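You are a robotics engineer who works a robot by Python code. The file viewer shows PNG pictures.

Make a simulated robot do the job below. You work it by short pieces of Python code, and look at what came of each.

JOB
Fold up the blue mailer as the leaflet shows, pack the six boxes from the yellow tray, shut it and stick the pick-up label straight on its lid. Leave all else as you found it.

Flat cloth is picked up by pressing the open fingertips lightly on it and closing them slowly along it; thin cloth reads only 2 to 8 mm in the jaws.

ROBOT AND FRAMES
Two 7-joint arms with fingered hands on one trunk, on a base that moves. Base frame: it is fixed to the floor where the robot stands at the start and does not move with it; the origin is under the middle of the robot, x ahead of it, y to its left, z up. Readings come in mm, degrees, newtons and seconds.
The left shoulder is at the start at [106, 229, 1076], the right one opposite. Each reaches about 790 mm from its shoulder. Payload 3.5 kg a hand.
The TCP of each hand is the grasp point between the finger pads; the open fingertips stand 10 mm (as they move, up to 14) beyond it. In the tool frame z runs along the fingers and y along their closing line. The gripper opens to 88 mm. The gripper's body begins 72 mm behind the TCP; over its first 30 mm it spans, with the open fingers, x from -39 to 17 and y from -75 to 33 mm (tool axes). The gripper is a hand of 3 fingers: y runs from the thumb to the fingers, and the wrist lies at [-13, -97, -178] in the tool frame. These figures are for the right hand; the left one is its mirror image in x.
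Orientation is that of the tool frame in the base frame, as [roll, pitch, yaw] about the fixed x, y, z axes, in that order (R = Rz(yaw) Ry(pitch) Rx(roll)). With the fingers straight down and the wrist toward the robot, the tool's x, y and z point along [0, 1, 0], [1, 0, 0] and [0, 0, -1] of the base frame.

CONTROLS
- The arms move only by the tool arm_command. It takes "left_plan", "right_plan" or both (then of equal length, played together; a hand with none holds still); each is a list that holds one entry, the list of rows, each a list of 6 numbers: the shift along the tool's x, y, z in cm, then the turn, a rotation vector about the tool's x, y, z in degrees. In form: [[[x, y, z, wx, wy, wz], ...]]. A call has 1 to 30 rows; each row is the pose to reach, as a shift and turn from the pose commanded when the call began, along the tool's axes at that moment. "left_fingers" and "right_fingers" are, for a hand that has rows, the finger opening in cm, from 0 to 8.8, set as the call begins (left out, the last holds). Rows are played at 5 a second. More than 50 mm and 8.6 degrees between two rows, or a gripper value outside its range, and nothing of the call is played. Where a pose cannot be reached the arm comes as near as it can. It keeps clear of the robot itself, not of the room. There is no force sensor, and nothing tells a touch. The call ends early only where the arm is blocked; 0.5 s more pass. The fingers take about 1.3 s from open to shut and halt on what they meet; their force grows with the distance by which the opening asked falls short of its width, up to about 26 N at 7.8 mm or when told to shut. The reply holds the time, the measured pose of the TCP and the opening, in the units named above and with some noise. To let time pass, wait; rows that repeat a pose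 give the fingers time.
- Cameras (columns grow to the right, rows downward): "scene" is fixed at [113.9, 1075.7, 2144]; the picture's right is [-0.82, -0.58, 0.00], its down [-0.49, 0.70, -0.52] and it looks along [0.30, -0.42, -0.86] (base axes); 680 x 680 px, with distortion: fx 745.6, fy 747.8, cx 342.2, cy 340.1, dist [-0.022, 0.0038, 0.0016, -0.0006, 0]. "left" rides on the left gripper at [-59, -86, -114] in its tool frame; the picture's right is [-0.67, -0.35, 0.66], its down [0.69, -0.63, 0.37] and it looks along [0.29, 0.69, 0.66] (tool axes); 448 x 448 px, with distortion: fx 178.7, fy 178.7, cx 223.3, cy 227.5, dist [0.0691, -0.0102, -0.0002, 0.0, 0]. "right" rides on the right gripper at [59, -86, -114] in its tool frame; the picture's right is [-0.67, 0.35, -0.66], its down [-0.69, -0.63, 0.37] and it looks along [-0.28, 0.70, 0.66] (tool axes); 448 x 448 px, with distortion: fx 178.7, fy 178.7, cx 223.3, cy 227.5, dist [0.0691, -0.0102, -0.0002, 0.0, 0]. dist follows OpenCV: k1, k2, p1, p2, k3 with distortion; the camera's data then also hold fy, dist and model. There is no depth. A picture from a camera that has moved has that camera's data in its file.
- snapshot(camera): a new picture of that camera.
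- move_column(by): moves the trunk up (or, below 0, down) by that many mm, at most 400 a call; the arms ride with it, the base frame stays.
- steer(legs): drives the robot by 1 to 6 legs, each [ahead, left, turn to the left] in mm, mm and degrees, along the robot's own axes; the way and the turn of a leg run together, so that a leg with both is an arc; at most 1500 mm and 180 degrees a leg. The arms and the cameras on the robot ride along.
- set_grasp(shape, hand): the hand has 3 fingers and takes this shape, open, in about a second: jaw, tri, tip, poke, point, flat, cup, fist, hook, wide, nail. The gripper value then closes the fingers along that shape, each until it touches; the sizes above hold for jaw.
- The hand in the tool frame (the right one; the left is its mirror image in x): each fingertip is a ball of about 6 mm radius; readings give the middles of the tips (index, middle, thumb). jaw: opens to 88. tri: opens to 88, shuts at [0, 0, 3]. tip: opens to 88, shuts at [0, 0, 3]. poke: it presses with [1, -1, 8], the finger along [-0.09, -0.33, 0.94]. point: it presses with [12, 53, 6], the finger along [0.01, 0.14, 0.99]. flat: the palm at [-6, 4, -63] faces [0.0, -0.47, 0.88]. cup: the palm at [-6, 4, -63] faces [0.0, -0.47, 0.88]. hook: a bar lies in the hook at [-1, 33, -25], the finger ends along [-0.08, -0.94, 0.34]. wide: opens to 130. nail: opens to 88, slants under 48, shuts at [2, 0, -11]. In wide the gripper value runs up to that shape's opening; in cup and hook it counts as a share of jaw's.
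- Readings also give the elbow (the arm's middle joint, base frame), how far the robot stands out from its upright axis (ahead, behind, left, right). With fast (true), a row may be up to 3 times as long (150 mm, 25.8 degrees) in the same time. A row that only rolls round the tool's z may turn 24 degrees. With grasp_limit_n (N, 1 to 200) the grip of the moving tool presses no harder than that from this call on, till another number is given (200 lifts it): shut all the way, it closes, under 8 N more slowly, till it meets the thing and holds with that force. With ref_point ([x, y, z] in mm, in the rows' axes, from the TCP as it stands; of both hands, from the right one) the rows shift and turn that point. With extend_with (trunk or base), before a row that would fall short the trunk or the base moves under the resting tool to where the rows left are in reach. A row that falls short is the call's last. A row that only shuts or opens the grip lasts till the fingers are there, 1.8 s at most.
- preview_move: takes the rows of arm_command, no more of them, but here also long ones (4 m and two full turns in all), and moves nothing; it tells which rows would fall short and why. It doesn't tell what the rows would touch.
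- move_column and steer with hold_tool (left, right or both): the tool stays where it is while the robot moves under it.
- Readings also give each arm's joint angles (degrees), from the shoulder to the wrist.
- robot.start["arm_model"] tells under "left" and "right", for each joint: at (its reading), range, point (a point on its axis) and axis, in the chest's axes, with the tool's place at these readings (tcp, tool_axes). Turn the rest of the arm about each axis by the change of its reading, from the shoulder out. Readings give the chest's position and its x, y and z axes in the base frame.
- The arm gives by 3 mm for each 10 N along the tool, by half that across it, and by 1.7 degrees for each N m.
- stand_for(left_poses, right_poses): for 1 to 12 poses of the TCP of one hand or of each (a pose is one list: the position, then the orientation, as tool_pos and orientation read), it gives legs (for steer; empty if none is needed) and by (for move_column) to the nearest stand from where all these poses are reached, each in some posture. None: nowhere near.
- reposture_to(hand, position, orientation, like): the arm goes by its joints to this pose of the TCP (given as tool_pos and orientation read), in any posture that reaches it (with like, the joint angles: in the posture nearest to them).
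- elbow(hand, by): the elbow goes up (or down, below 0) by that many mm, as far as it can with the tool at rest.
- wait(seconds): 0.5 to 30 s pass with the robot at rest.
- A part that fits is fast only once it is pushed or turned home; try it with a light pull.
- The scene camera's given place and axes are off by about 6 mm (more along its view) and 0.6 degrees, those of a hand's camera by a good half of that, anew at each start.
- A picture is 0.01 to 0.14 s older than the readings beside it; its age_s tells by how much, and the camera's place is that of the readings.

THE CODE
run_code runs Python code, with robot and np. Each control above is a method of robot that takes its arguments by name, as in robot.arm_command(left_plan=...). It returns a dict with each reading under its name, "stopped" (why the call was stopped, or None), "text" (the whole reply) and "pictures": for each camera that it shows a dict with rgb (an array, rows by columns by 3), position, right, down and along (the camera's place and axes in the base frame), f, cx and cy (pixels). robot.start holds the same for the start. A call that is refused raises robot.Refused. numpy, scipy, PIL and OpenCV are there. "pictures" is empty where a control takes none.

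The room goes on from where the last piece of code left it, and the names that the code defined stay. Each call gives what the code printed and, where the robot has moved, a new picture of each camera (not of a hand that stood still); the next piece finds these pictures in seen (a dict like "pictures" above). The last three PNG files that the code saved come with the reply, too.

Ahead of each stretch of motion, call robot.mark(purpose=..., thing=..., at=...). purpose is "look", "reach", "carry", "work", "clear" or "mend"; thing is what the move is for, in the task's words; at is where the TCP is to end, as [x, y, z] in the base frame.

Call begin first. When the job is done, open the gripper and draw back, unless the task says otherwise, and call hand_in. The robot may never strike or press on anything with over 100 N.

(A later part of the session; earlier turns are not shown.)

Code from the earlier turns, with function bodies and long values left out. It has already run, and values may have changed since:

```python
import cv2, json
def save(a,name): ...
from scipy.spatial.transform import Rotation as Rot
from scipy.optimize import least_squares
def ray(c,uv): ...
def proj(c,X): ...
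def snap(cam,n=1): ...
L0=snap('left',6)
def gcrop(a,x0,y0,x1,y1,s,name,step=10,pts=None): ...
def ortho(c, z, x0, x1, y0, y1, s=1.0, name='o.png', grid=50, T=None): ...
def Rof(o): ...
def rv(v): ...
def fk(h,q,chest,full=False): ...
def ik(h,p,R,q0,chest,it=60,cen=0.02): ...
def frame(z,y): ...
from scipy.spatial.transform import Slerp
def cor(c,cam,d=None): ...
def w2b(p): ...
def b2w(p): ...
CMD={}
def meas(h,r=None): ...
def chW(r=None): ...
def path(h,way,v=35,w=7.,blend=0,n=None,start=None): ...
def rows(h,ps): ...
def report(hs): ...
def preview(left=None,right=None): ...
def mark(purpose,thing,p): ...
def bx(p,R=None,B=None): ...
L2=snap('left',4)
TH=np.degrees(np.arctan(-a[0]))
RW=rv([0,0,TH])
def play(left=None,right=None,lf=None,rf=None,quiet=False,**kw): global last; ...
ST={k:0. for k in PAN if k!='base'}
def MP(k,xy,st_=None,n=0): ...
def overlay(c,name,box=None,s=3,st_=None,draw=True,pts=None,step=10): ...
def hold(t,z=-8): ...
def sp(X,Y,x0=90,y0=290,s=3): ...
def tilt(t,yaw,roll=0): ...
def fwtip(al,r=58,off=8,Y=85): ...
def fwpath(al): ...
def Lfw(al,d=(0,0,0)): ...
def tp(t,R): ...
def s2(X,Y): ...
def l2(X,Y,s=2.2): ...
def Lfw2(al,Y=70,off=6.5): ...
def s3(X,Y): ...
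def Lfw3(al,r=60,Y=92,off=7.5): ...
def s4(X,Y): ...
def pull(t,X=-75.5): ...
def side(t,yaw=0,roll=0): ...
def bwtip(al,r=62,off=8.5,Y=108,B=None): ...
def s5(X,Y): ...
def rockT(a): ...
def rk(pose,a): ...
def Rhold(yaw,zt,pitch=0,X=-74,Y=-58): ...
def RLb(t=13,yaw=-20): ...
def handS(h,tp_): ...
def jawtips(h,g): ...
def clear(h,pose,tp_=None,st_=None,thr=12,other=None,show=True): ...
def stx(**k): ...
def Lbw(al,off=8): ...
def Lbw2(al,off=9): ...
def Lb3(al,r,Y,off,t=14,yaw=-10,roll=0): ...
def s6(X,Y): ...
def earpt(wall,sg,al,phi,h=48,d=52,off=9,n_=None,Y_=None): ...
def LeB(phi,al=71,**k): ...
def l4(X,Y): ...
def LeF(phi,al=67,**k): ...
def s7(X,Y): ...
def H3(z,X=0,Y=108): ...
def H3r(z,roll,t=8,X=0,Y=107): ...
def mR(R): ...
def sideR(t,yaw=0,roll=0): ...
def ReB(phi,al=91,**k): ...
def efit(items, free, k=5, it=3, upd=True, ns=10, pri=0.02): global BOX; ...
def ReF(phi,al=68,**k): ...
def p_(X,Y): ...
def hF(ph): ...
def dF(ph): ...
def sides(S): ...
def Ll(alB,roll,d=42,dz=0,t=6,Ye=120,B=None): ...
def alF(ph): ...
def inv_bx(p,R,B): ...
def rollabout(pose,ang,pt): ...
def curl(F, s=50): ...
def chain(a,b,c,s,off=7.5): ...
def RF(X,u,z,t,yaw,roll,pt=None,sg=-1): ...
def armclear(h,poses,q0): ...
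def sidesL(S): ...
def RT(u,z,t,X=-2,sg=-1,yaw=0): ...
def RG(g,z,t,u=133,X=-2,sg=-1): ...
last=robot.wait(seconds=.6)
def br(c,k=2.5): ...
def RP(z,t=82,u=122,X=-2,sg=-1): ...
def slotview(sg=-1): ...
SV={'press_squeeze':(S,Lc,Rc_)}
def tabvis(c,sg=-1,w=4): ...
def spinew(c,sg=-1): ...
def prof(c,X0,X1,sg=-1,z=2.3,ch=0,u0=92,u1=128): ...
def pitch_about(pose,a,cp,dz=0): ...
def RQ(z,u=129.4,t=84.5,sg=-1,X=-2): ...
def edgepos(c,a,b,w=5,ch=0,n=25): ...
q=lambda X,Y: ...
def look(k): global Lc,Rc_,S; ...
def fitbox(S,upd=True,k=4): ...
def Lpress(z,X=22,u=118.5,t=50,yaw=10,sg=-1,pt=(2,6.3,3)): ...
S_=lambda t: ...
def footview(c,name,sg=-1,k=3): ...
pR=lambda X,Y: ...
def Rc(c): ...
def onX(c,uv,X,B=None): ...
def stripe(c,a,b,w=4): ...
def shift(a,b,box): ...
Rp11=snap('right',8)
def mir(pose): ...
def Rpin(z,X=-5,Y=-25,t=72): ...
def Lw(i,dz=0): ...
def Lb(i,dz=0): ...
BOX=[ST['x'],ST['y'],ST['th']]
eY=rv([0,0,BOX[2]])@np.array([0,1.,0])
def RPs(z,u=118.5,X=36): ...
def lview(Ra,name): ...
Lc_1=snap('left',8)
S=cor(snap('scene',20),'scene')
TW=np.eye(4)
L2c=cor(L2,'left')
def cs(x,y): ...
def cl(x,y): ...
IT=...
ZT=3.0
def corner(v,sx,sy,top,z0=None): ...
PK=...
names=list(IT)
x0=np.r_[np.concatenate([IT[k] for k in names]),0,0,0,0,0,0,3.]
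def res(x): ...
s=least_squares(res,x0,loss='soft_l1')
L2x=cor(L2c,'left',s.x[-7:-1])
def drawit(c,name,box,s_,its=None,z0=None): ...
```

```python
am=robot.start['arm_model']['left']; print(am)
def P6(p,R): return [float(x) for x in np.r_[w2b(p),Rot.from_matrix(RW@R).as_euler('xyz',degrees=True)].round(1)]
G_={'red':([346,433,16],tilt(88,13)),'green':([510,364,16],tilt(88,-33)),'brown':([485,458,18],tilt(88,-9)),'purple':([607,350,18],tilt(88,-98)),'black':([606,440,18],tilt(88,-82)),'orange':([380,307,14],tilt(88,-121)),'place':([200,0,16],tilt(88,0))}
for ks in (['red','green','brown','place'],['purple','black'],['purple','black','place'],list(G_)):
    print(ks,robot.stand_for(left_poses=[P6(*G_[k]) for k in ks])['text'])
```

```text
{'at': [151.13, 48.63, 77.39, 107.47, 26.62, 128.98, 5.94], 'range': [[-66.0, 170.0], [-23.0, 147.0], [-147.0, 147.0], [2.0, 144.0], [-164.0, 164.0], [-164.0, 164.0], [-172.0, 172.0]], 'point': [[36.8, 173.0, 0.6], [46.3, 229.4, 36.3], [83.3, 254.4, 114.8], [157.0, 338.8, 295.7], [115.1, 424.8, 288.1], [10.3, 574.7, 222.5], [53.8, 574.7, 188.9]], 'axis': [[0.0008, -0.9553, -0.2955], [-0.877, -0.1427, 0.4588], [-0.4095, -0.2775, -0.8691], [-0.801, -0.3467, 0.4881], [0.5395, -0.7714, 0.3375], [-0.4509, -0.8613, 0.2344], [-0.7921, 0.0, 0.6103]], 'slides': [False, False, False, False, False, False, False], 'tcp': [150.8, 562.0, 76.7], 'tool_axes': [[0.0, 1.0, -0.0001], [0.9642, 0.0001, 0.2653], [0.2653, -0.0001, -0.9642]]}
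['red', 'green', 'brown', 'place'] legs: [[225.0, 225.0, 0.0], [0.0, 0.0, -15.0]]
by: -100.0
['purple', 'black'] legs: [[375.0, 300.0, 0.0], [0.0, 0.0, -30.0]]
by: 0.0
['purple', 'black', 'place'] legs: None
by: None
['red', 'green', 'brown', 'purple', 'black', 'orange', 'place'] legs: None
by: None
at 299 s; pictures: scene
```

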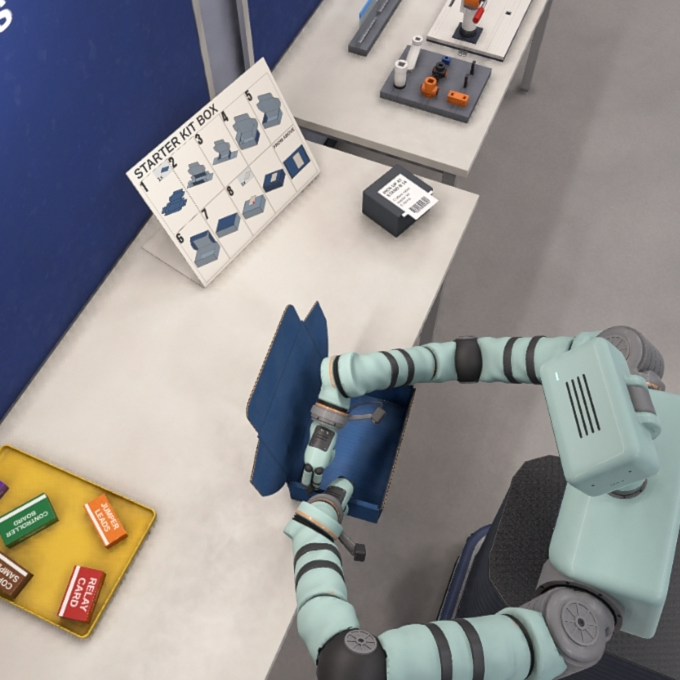

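```python
for X in(150,200,250,300,350,400,450,500):
    print(X,robot.stand_for(left_poses=[P6([X,229,16],tilt(88,0))])['text'].replace('\n',' '))
def prev1(h,p,R):
    t=robot.preview_move(**{h+'_plan':[rows(h,[(np.array(p,float),R)])]})['text']; return t
for X in(230,280,330,380,430):
    print(X,prev1('left',[X,229,16],tilt(88,-20)).replace('\n',' | '))
print(robot.start['text'])
```

```text
150 legs: [] by: 0.0
200 legs: [] by: -100.0
250 legs: [] by: -100.0
300 legs: [[75.0, 0.0, 0.0]] by: -100.0
350 legs: [[150.0, 0.0, 0.0]] by: -100.0
400 legs: [[150.0, 0.0, 0.0]] by: -100.0
450 legs: [[150.0, 0.0, 0.0], [0.0, 0.0, -15.0]] by: -100.0
500 legs: [[225.0, 75.0, 0.0], [0.0, 0.0, -30.0]] by: 0.0
230 every row is in reach | left fingertips at the last pose, as now bent (base frame): [[580.0, 863.0, 814.0], [582.0, 878.0, 813.0], [556.0, 871.0, 814.0]]
280 every row is in reach | left fingertips at the last pose, as now bent (base frame): [[629.0, 873.0, 814.0], [631.0, 888.0, 813.0], [605.0, 882.0, 814.0]]
330 left hand would fall short: row 1 (row 1: the arm is stretched; short by 38.0 mm and 7.0 degrees; the last pose is in reach with the trunk moved by -50.0 mm; with extend_with the robot looks for a place from which the rows are in reach) | left fingertips at the last pose, as now bent (base frame): [[678.0, 883.0, 814.0], [680.0, 898.0, 813.0], [654.0, 892.0, 814.0]]
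380 left hand would fall short: row 1 (row 1: the arm is stretched; short by 98.0 mm and 15.0 degrees; no clear posture reaches the last pose from here; it does with the base 200.0 mm ahead and 0.0 to the left; with extend_with the robot looks for a place from which the rows are in reach) | left fingertips at the last pose, as now bent (base frame): [[727.0, 894.0, 814.0], [729.0, 908.0, 812.0], [703.0, 902.0, 814.0]]
430 left hand would fall short: row 1 (row 1: the arm is stretched; short by 161.0 mm and 24.0 degrees; no clear posture reaches the last pose from here; it does with the base 200.0 mm ahead and 0.0 to the left; with extend_with the robot looks for a place from which the rows are in reach) | left fingertips at the last pose, as now bent (base frame): [[776.0, 904.0, 813.0], [778.0, 919.0, 812.0], [752.0, 912.0, 814.0]]
time: 0.0
left_tool_pos: [220.3, 563.3, 1085.7]
left_orientation: [179.9, 0.0, 89.9]
left_finger_gap: 87.5
left_shape: jaw
left_fingertips: [[-4.7, 48.7, 2.4], [8.7, 49.9, 3.0], [0.3, -50.0, 1.1]]
left_joint angles: [151.1, 48.6, 77.4, 107.5, 26.6, 129.0, 5.9]
left_elbow: [280.9, 339.3, 1297.8]
right_tool_pos: [448.0, -316.3, 1022.3]
right_orientation: [180.0, 0.0, 90.0]
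right_finger_gap: 87.5
right_shape: jaw
right_fingertips: [[5.0, 49.0, 1.9], [-8.7, 50.3, 2.9], [0.6, -49.7, 0.6]]
right_joint angles: [72.0, 113.1, -33.0, 131.0, -110.0, 81.7, -153.2]
right_elbow: [132.8, -517.3, 1165.3]
trunk travel left (down, up): [-138.0, 317.0]
robot x, y, heading: [2.4, 4.0, 0.1]
stands out: [512.0, 236.0, 624.0, 591.0]
chest position: [52.8, 0.2, 1054.1]
chest axes: [[0.9646, 0.0, -0.2636], [0.0, 1.0, 0.0], [0.2636, 0.0, 0.9646]]
at 299 s; pictures: scene
```

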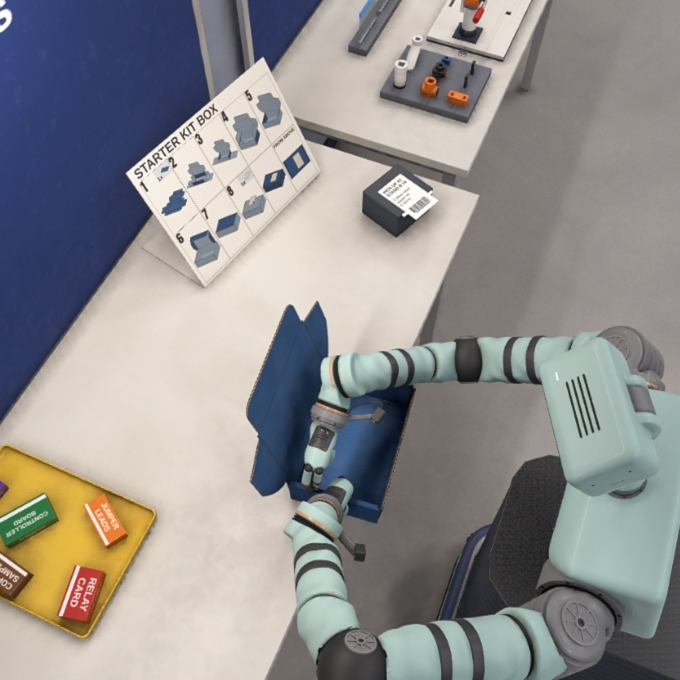

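```python
rp=np.array(last['robot x, y, heading']); Pc=b2w([rp[0],rp[1],0]); hd=rp[2]-TH; print(Pc,hd)
def rob(p): return rv([0,0,hd])@np.array(p,float)+[Pc[0],Pc[1],0]
def drawbel(c,name,box,s_,a=215,b=170,r=60,zs=(0,-25,-200,-400)):
    x0,y0,x1,y1=box; im=gcrop(c['rgb'],x0,y0,x1,y1,s_,name)
    t=np.radians(np.linspace(0,90,10)); out=np.r_[[[-100,-b]],np.c_[a-r+r*np.sin(t),-b+r-r*np.cos(t)],np.c_[a-r+r*np.cos(t),b-r+r*np.sin(t)],[[-100,b]]]
    out=np.concatenate([np.linspace(p,q,4) for p,q in zip(out,out[1:])])
    for z,col in zip(zs,[(255,0,0),(255,255,0),(0,255,0),(0,255,255)]):
        Q=w2b(np.array([rob([x,y,z]) for x,y in out])); q=(Q-c['position'])@Rc(c).T; ok=(q[:,2]>10)&(np.hypot(q[:,0],q[:,1])<1.9*q[:,2])
        if ok.sum()>1: cv2.polylines(im,[np.round((proj(c,Q[ok])-[x0,y0]+.5)*s_*8).astype(np.int32)],False,col,1,cv2.LINE_AA,3)
    save(im,name)
drawbel(br(S,2),'a.png',(400,400,680,680),3.6); drawbel(br(cor(Rp11,'right'),2),'b.png',(0,0,200,300),3.5); drawbel(br(cor(Lc_1,'left'),2),'c.png',(248,0,448,300),3.5)
```

```text
[-485.03   -0.08 -799.65] 0.4453367479645731
at 299 s; pictures: a.png, b.png, c.png
```

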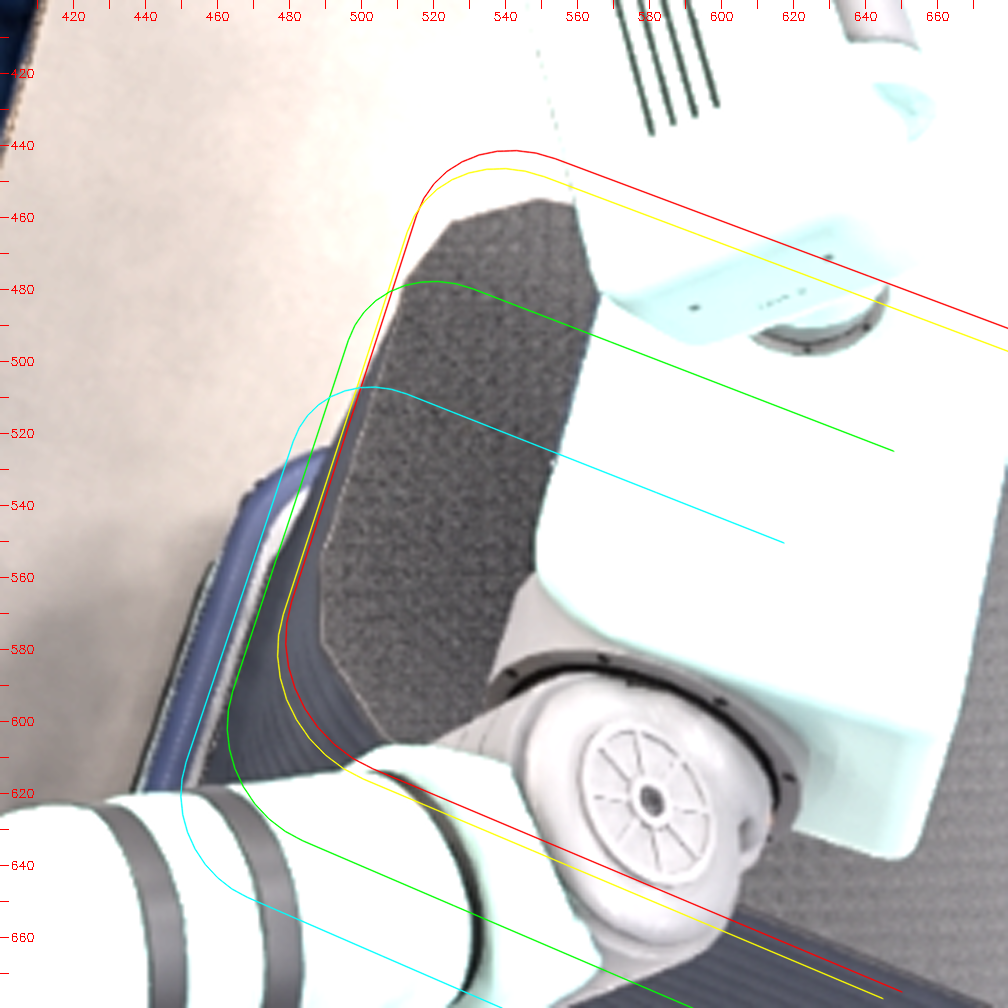

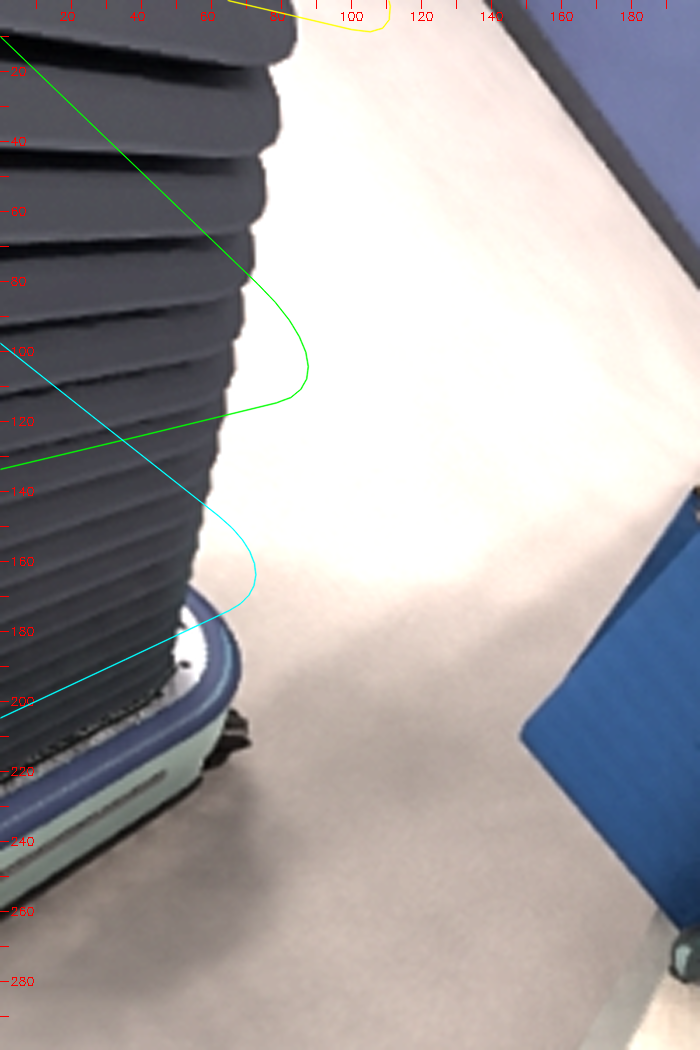

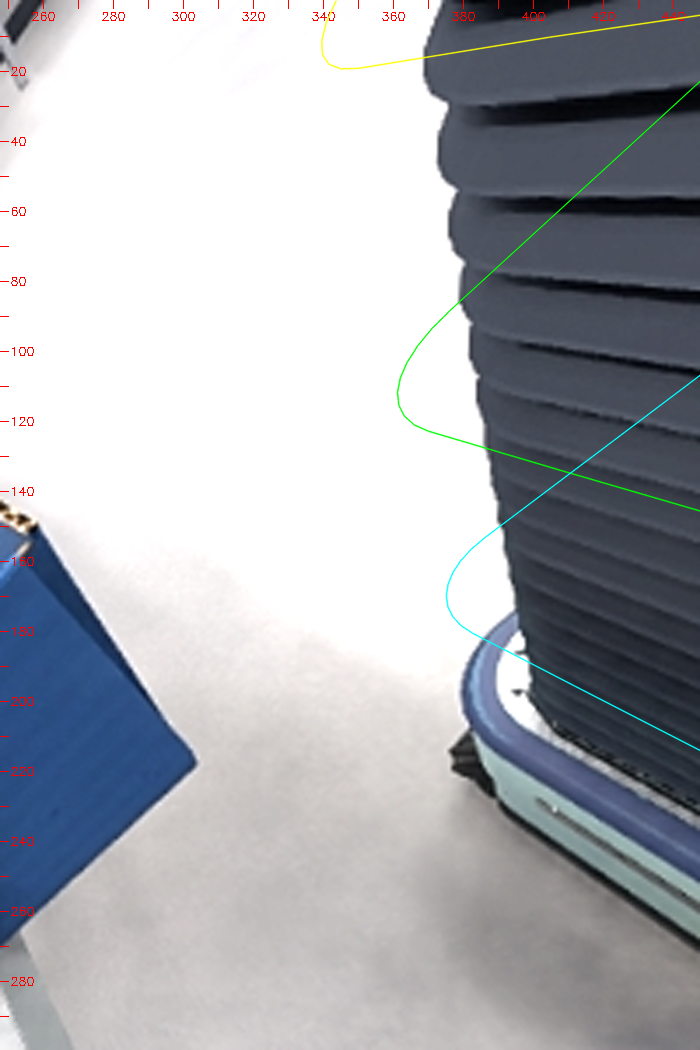

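```python
def onzW(c,uv,z):
    o=b2w(c['position']); d=ray(c,uv)@RW; return o+d*((z-o[2])/d[:,2])[:,None]
def torob(P): return (np.array(P)-[Pc[0],Pc[1],0])@rv([0,0,hd])
uv=[(549,454.5),(525,461),(510,481),(489.5,552),(488,577),(508,604)]
for z in(0,30,60,90,120): print(z,torob(onzW(S,uv,z))[:,:2].round().tolist())
for c,uvs in((cor(Rp11,'right'),[(84.5,12),(70,85),(57,150)]),(cor(Lc_1,'left'),[(368.5,20),(380,85),(392,150)])):
    o=torob(b2w(c['position'])); d=ray(c,uvs)@RW@rv([0,0,hd]); print(o.round(),[(o+x*((s*100-o[1])/x[1])).round().tolist() for x in d for s in([1] if o[1]<0 else [-1])])
```

```text
0 [[157.0, -144.0], [196.0, -113.0], [212.0, -64.0], [208.0, 79.0], [197.0, 122.0], [151.0, 152.0]]
30 [[161.0, -130.0], [199.0, -99.0], [214.0, -51.0], [210.0, 88.0], [200.0, 131.0], [155.0, 160.0]]
60 [[165.0, -115.0], [202.0, -86.0], [216.0, -38.0], [213.0, 98.0], [202.0, 139.0], [159.0, 168.0]]
90 [[168.0, -100.0], [205.0, -72.0], [219.0, -25.0], [215.0, 108.0], [205.0, 148.0], [162.0, 176.0]]
120 [[172.0, -86.0], [207.0, -58.0], [221.0, -12.0], [218.0, 117.0], [208.0, 157.0], [166.0, 184.0]]
[ 423. -206.  132.] [[206.0, 100.0, -40.0], [202.0, 100.0, -150.0], [197.0, 100.0, -322.0]]
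[414. 199. 138.] [[202.0, -100.0, -40.0], [198.0, -100.0, -137.0], [192.0, -100.0, -303.0]]
at 299 s; pictures: none, as the robot has not moved
```

```python
ch0=chW(); rel=(rv([0,0,-hd])@(ch0[0]-[Pc[0],Pc[1],0]),rv([0,0,-hd])@ch0[1])
def chest_at(x,y,h): Z=rv([0,0,h]); return (np.array([x,y,0])+Z@rel[0],Z@rel[1])
Brel=[*(rv([0,0,-hd])@(np.array([BOX[0],BOX[1],0])-[Pc[0],Pc[1],0]))[:2],BOX[2]-hd]; print(Brel)
def box_at(x,y,h): p=np.array([x,y,0])+rv([0,0,h])@np.array([Brel[0],Brel[1],0]); return [p[0],p[1],h+Brel[2]]
GR={'red':([346.5,433.3,17],tilt(88,13)),'green':([510,364,17],tilt(88,-33)),'brown':([485,458,19],tilt(88,-9)),'purple':([607,350,21],tilt(85,-8)),'black':([606,440,22],tilt(85,8)),'orange':([380,307,15],tilt(88,-121))}
qs=np.array([60,60,-60,80,0,60,0.])
for (x,y,h) in[(-262,170,-25),(-260,220,-25),(-260,200,-30),(-260,240,-30),(-260,220,-35)]:
    ch=chest_at(x,y,h); B=box_at(x,y,h); print((x,y,h),np.round(B))
    for k,(p,R) in list(GR.items())+[('place',bx([33,-45,16],tilt(88,0),B)),('place2',bx([-36,62,16],tilt(88,-90),B)),('place3',bx([-36,-70,16],tilt(85,0),B))]:
        q,e,a=ik('left',np.array(p,float),R,qs,ch,200); J=fk('left',q,ch,True)[2]
        print('   %-7s'%k,q.round(),'err %.1f %.1f'%(e,a),'d %.0f'%np.linalg.norm(J[5]-J[1]),J[3].round())
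```

```text
[np.float64(511.03603933682535), np.float64(-7.394521214242083), np.float64(5.915039914216432)]
(-262, 170, -25) [198. -53. -19.]
   red     [ -8.  81.  16. 122.  69. -87.  96.] err 0.0 0.0 d 336 [ 43. 628. 205.]
   green   [ 103.   86. -119.   74.  -51.   26.  149.] err 0.0 0.0 d 504 [185. 505. 322.]
   brown   [ 24.  81.  -7.  82.  84. -62.  38.] err 0.0 0.0 d 480 [115. 584. 198.]
   purple  [ 65.  56. -19.  45.  67. -65.  26.] err 0.0 0.0 d 565 [216. 431. 172.]
   black   [ 61.  58. -10.  43.  57. -68.  37.] err 0.0 0.0 d 567 [207. 452. 169.]
   orange  [ 75.  81. -71.  71. -71.  94.  53.] err 0.0 0.0 d 511 [192. 508. 257.]
   place   [  92.   23.  -73.   94.   76. -113.  130.] err 0.0 0.0 d 444 [208. 213. 197.]
   place2  [ 121.   54. -121.  112.  -48.   17.  132.] err 0.0 0.0 d 377 [225. 337. 368.]
   place3  [  53.  -11.  -39.  100.   33. -141.  105.] err 0.0 0.0 d 422 [ 36. 176.  19.]
(-260, 220, -25) [200.  -3. -19.]
   red     [  8.  87.  -1. 125.  70. -91. 109.] err 0.0 0.0 d 324 [ 85. 660. 223.]
   green   [ 114.   79. -134.   76.  -46.   19.  156.] err 0.1 0.0 d 497 [203. 519. 343.]
   brown   [ 32.  82. -17.  87.  80. -63.  49.] err 0.0 0.0 d 464 [133. 623. 205.]
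   purple  [ 68.  53. -23.  47.  64. -66.  34.] err 0.0 0.0 d 562 [223. 460. 170.]
   black   [ 62.  56. -13.  48.  54. -72.  46.] err 0.0 0.0 d 559 [212. 488. 161.]
   orange  [ 77.  77. -72.  73. -71.  90.  60.] err 0.0 0.0 d 507 [206. 537. 252.]
   place   [  92.   23.  -73.   94.   76. -113.  130.] err 0.0 0.0 d 444 [210. 263. 197.]
   place2  [ 121.   54. -121.  112.  -48.   17.  132.] err 0.0 0.0 d 377 [227. 387. 368.]
   place3  [  53.  -11.  -39.  100.   33. -141.  105.] err 0.0 0.0 d 422 [ 38. 226.  19.]
(-260, 200, -30) [179. -62. -24.]
   red     [-15.  76.  24. 126.  69. -93.  99.] err 0.0 0.0 d 319 [ 57. 641. 190.]
   green   [ 108.   92. -125.   80.  -56.   22.  158.] err 0.1 0.0 d 487 [197. 519. 333.]
   brown   [-42. 125.  14.  84. 109. -14.  35.] err 0.0 0.0 d 476 [158. 535. 363.]
   purple  [ 57.  62. -18.  54.  68. -66.  35.] err 0.0 0.0 d 549 [224. 462. 167.]
   black   [ 51.  64.  -6.  53.  59. -71.  45.] err 0.0 0.0 d 551 [212. 484. 160.]
   orange  [ 67.  87. -66.  77. -68.  89.  57.] err 0.0 0.0 d 495 [203. 527. 262.]
   place   [  92.   23.  -73.   94.   76. -113.  130.] err 0.0 0.0 d 444 [212. 202. 197.]
   place2  [ 121.   54. -121.  112.  -48.   17.  132.] err 0.0 0.0 d 377 [239. 324. 368.]
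   place3  [  53.  -11.  -39.  100.   33. -141.  105.] err 0.0 0.0 d 422 [ 38. 180.  19.]
(-260, 240, -30) [179. -22. -24.]
   red     [ -7.  86.  12. 127.  70. -93. 111.] err 0.0 0.0 d 312 [ 94. 666. 223.]
   green   [ 42.  78. -24.  81.  93. -59.  22.] err 0.0 0.0 d 485 [186. 582. 198.]
   brown   [ 18.  85.  -5.  91.  80. -62.  52.] err 0.0 0.0 d 453 [139. 633. 213.]
   purple  [ 60.  59. -21.  54.  65. -68.  40.] err 0.0 0.0 d 549 [231. 481. 166.]
   black   [ 53.  60.  -7.  56.  55. -75.  50.] err 0.0 0.0 d 546 [217. 506. 152.]
   orange  [ 71.  83. -67.  78. -69.  87.  63.] err 0.0 0.0 d 493 [215. 548. 257.]
   place   [  92.   23.  -73.   94.   76. -113.  130.] err 0.0 0.0 d 444 [212. 242. 197.]
   place2  [ 121.   54. -121.  112.  -48.   17.  132.] err 0.0 0.0 d 377 [239. 364. 368.]
   place3  [  53.  -11.  -39.  100.   33. -141.  105.] err 0.0 0.0 d 422 [ 38. 220.  19.]
(-260, 220, -35) [154. -79. -29.]
   red     [-20.  69.  31. 129.  69. -98. 100.] err 0.0 0.0 d 306 [ 60. 643. 169.]
   green   [ 106.   99. -124.   84.  -65.   22.  165.] err 0.2 0.0 d 475 [201. 530. 333.]
   brown   [ 22. 113. -42.  93.  89. -25.  50.] err 0.0 0.0 d 447 [155. 574. 342.]
   purple  [ 48.  67. -13.  60.  69. -67.  39.] err 0.0 0.0 d 538 [230. 478. 166.]
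   black   [ 41.  67.   0.  59.  61. -73.  49.] err 0.0 0.0 d 539 [215. 500. 156.]
   orange  [ 58.  93. -59.  81. -65.  86.  59.] err 0.0 0.0 d 483 [210. 534. 271.]
   place   [  92.   23.  -73.   94.   76. -113.  130.] err 0.0 0.0 d 444 [210. 181. 197.]
   place2  [ 121.   54. -121.  112.  -48.   17.  132.] err 0.0 0.0 d 377 [248. 300. 368.]
   place3  [  53.  -11.  -39.  100.   33. -141.  105.] err 0.0 0.0 d 422 [ 35. 175.  19.]
at 299 s; pictures: none, as the robot has not moved
```

```python
ST.update(oL=90,sL=90,iL=90,front=85,back=85,lid=-9.7); 
def LF(s,u,n,sg,st_=None):
    # point in the lid's frame: s up the lid from its hinge, u sideways, n behind (+) the lid
    return MP('lid',(156.5+s,sg*u),st_,n=-n)
def lidaxes(st_=None):
    o=LF(0,0,0,1,st_); return LF(1,0,0,1,st_)-o,LF(0,1,0,1,st_)-o,LF(0,0,1,1,st_)-o
es,eu,en=lidaxes(); print(es.round(2),eu.round(2),en.round(2),LF(100,180,0,-1).round())
def Hside(s,u,n,sg,yaw=0,dn=10,st_=None):
    # hand from the side of the lid, fingers behind it; yaw>0 swings the wrist toward the robot, dn tips the fingers down
    es,eu,en=lidaxes(st_); y_,d=np.radians([yaw,dn]); z=-sg*eu*np.cos(y_)+en*np.sin(y_); y=en*np.cos(y_)+sg*eu*np.sin(y_)
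    z=z*np.cos(d)-es*np.sin(d); return LF(s,u,n,sg,st_),frame(z,y)
pr,Rr=CMD['right']; park=Hside(105,235,-8,-1,8,15)
wayR=[(pr+[0,0,28]-eY*15,Rr),(bx([15,-20,150]),RPs(96)[1]),(bx([40,-190,185]),Slerp([0,1],Rot.from_matrix([Rr,park[1]]))(.65).as_matrix()),park]
Rrows=path('right',wayR,v=38,w=7,blend=36)
preview(right=Rrows)
for i,b in enumerate(Rrows): print(i,b[0].round(),clear('right',b,min(50,15*i),thr=20,show=False,other=('left',meas('left'))))
print(armclear('right',Rrows[::3]+Rrows[-1:],np.array(last['right_joint angles'])))
```

```text
[0.25 0.03 0.97] [-0.11  0.99  0.  ] [ 0.96  0.11 -0.25] [ 159. -170.  172.]
every row is in reach
0 [ 47. 117. 108.] idx-OTHER palm 12, thbT-sL 20
1 [ 47.  89. 125.] idxT-OTHER palm 23
2 [ 46.  53. 133.] 
3 [ 44.  17. 141.] 
4 [ 44. -18. 149.] 
5 [ 48. -40. 154.] 
6 [ 52. -56. 157.] 
7 [ 56. -71. 160.] 
8 [ 60. -87. 164.] 
9 [  64. -103.  167.] 
10 [  69. -118.  170.] 
11 [  73. -134.  174.] 
12 [  77. -150.  177.] 
13 [  81. -165.  180.] 
14 [  86. -181.  183.] 
15 [  94. -191.  184.] 
16 [ 106. -198.  183.] 
17 [ 119. -205.  182.] 
18 [ 131. -211.  181.] 
19 [ 144. -218.  180.] 
20 [ 154. -223.  180.] 
21 [ 158. -225.  179.] 
[133, 144, 143, 141, 145, 153, 152, 155, 155]
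at 299 s; pictures: scene
```

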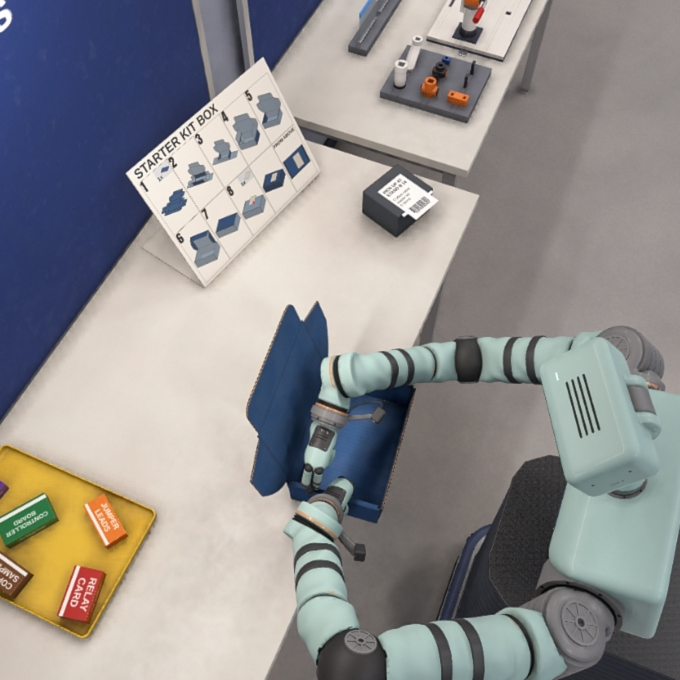

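```python
Rrows=path('right',wayR,v=42,w=8,blend=36)
mark('clear','left side wall of the mailer',Rrows[-1][0])
play(left=[CMD['left']],right=Rrows,lf=0,rf=50,grasp_limit_n=18)
S=cor(snap('scene',6),'scene'); overlay(br(S,1.5),'s.png',(200,260,440,560),3.5)
```

```text
t 303.9 rows 19
left W[ -4.8 115.2  26.1] gap 2.6 q[ 123   64 -125  111  -35   26  107] dev [-0.8 -0.8  1.1] rot [-0.   0.2 -0. ]
    tipsW [[-6.3, 108.3, 22.8], [6.9, 108.7, 23.1], [-4.7, 124.3, 24.9]] tool [[-2.1, 6.6, 3.5], [11.1, 7.4, 3.2], [1.0, -9.1, 0.8]]
right W[ 158.7 -225.7  179.5] gap 50.3 q[ 54  63 -16  85 125 -62  67] dev [ 0.3 -0.5  0.1] rot [-0.  -0.5  0. ]
    tipsW [[189.8, -222.6, 175.5], [186.4, -226.6, 163.1], [127.6, -221.7, 186.3]] tool [[4.7, 31.0, 2.8], [-8.7, 30.9, 2.7], [0.0, -31.9, 3.1]]
at 304 s; pictures: scene, right, left, s.png
```

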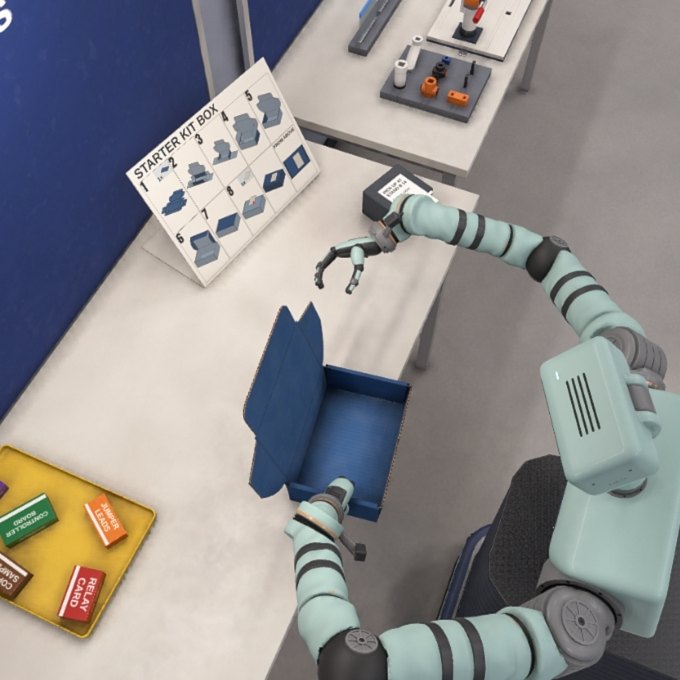

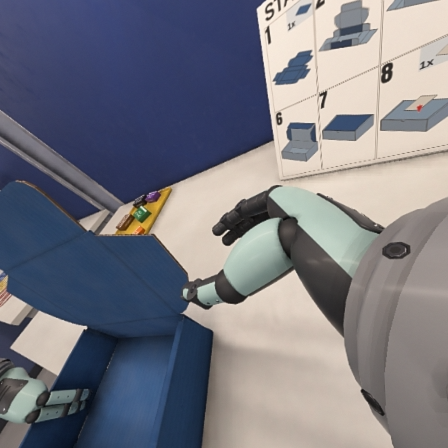

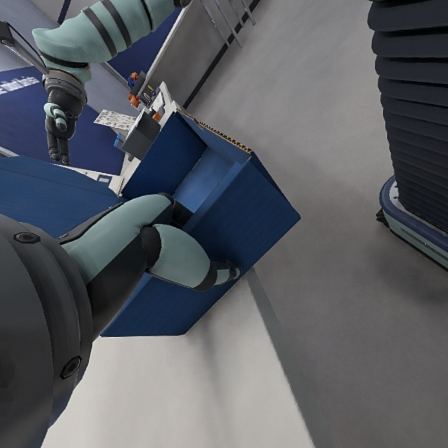

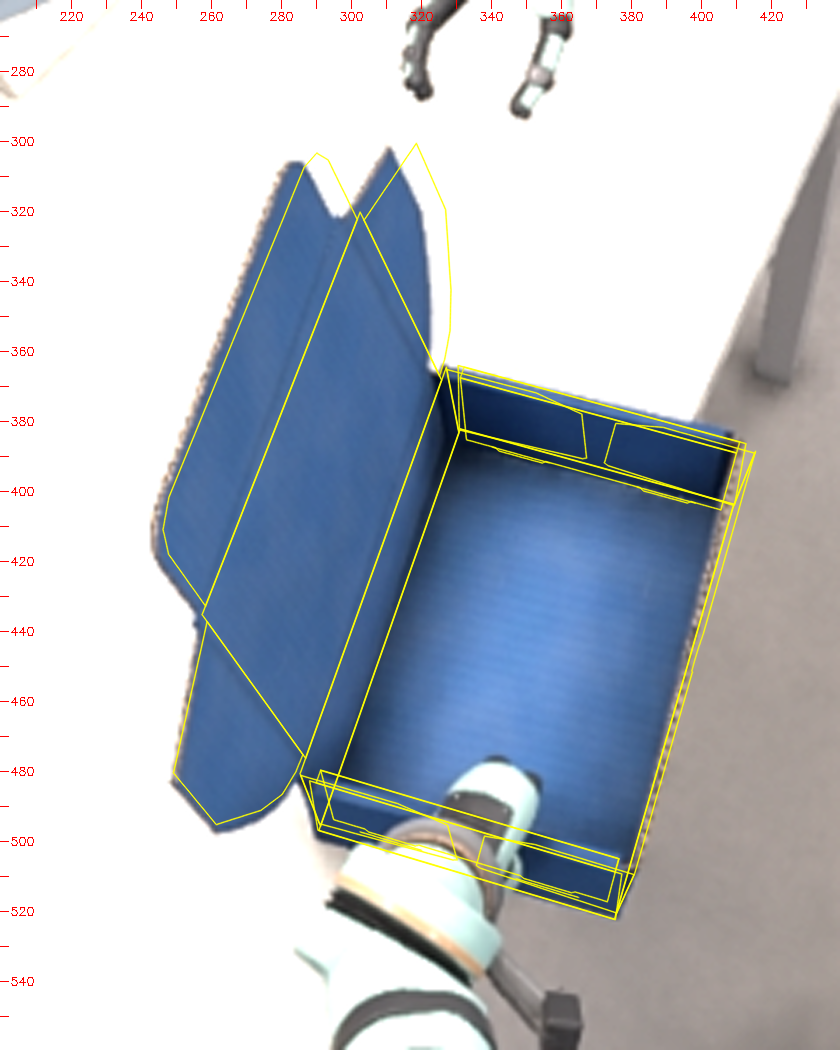

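```python
def robW(r=None):
    r=last if r is None else r; rp=np.array(r['robot x, y, heading']); P=b2w([rp[0],rp[1],0]); return np.array([P[0],P[1],rp[2]-TH])
def drive(x,y,h,**kw):
    global last
    a=robW(); d=(rv([0,0,-a[2]])@np.array([x-a[0],y-a[1],0]))[:2]; th=np.radians(h-a[2])
    if abs(th)>1e-3: s_,c_=np.sin(th)/th,(1-np.cos(th))/th; d=np.linalg.solve([[s_,-c_],[c_,s_]],d)
    print('leg',d.round(1),round(h-a[2],1))
    last=robot.steer(legs=[[float(d[0]),float(d[1]),float(h-a[2])]],**kw); b=robW(); print('stopped',last['stopped'],'t',last['time'],'at',b.round(1))
    Z=rv([0,0,b[2]-a[2]]); mv=lambda p:np.r_[b[:2],0]+Z@(np.array(p,float)-np.r_[a[:2],0])
    for hh in CMD: CMD[hh]=(mv(CMD[hh][0]),Z@CMD[hh][1])
    report(['left','right']); return mv,b[2]-a[2]
mark('carry','blue mailer',[215,78,26])
mv,dth=drive(-260,200,-27)
pB=mv([28,-2,0]); ST.update(x=pB[0],y=pB[1],th=8.3+dth); BOX=[ST['x'],ST['y'],ST['th']]
S=cor(snap('scene',6),'scene'); overlay(br(S,1.3),'s.png',(100,200,420,560),3)
```

```text
leg [174.6 248.8] -27.4
stopped None t 306.4 at [-263.3  206.6  -27. ]
left W[216.1  81.5  25.8] gap 3.3 q[ 123   64 -125  111  -35   26  107] dev [-1.  -6.9  0.8] rot [ 0.1  0.3 -0.2]
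    tipsW [[211.6, 76.1, 22.5], [223.5, 70.3, 22.8], [221.6, 88.9, 23.0]] tool [[-2.1, 6.6, 3.5], [11.1, 7.4, 3.2], [2.3, -9.1, 2.4]]
right W[ 201.2 -297.2  178.7] gap 50.3 q[ 54  63 -17  85 125 -62  67] dev [-3.  -7.9 -0.7] rot [-0.1 -0.  -0.3]
    tipsW [[230.1, -309.0, 174.5], [225.2, -310.9, 162.1], [175.6, -279.3, 185.7]] tool [[4.7, 31.0, 2.8], [-8.7, 30.9, 2.7], [0.0, -31.9, 3.1]]
at 306 s; pictures: scene, right, left, s.png
```

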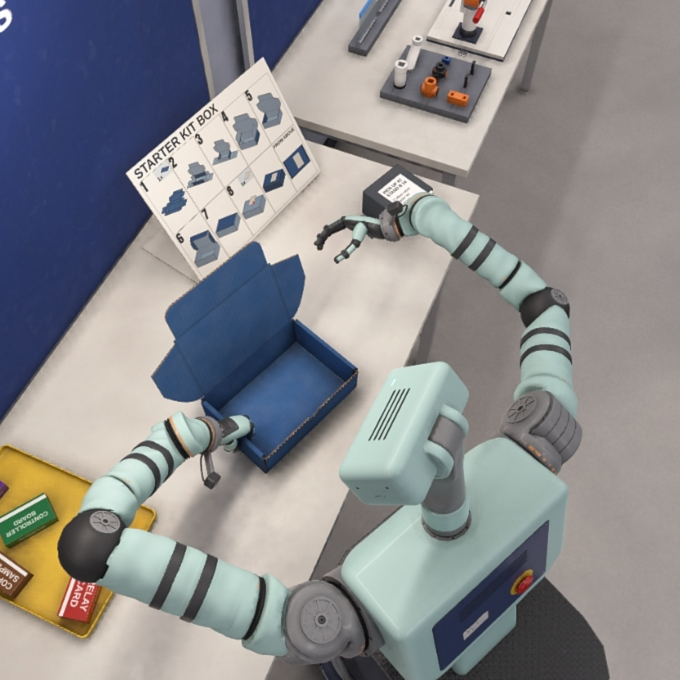

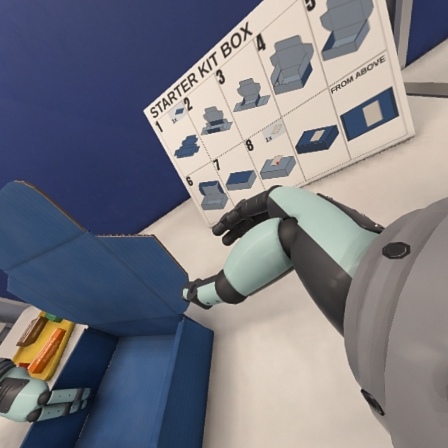

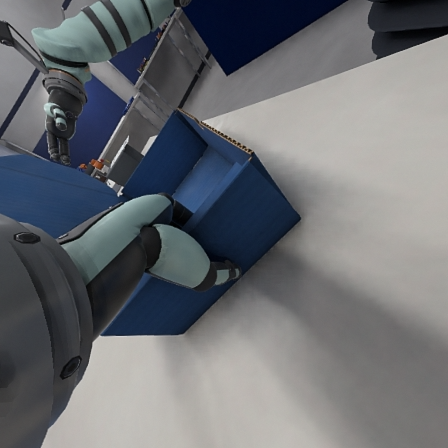

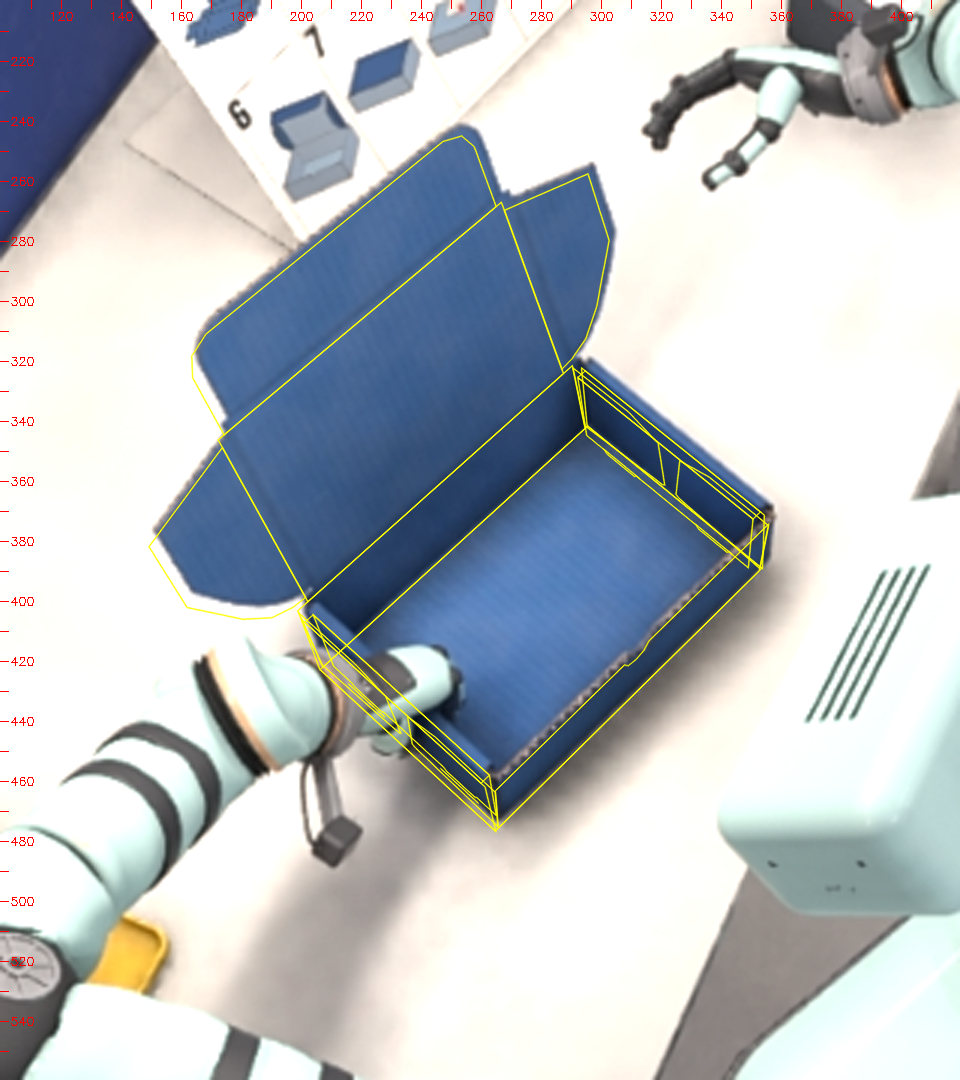

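```python
for hh in CMD: CMD[hh]=(CMD[hh][0]+[-1.7,-6.7,0],CMD[hh][1])
ST.update(x=ST['x']-1.7,y=ST['y']-6.7); BOX=[ST['x'],ST['y'],ST['th']]
S=cor(snap('scene',12),'scene'); Rq=cor(snap('right',16),'right'); Lq=cor(snap('left',6),'left')
def boxitems(S): return [(S,'tuck',(385,-85),(385,85),0),(S,'dR',(286,-180),(230,-180),0),(S,'dL',(286,180),(309,118),0),(S,'dL',(286,180),(230,180),0),(S,'dR',(286,-180),(309,-118),0),(S,'oR',(75,-200.5),(-75,-200.5),-1.5),(S,'base',(-81.5,-110),(-81.5,110),-1.5),(S,'oL',(-78,125),(-35,125),-1.5)]
efit(boxitems(S),['x','y','th','lid'],k=4)
overlay(br(S,1.3),'s.png',(120,220,400,500),3.8)
gcrop(Rq['rgb'],250,60,420,200,7,'a.png')
gcrop(S['rgb'],215,130,330,245,9,'b.png')
```

```text
{'x': np.float64(190.8), 'y': np.float64(-38.9), 'th': np.float64(-19.4), 'lid': np.float64(-9.8)} res [-0.1 -0.5 -0.   0.5  0.5 -0.2 -0.1 -0. ]
at 306 s; pictures: s.png, a.png, b.png
```

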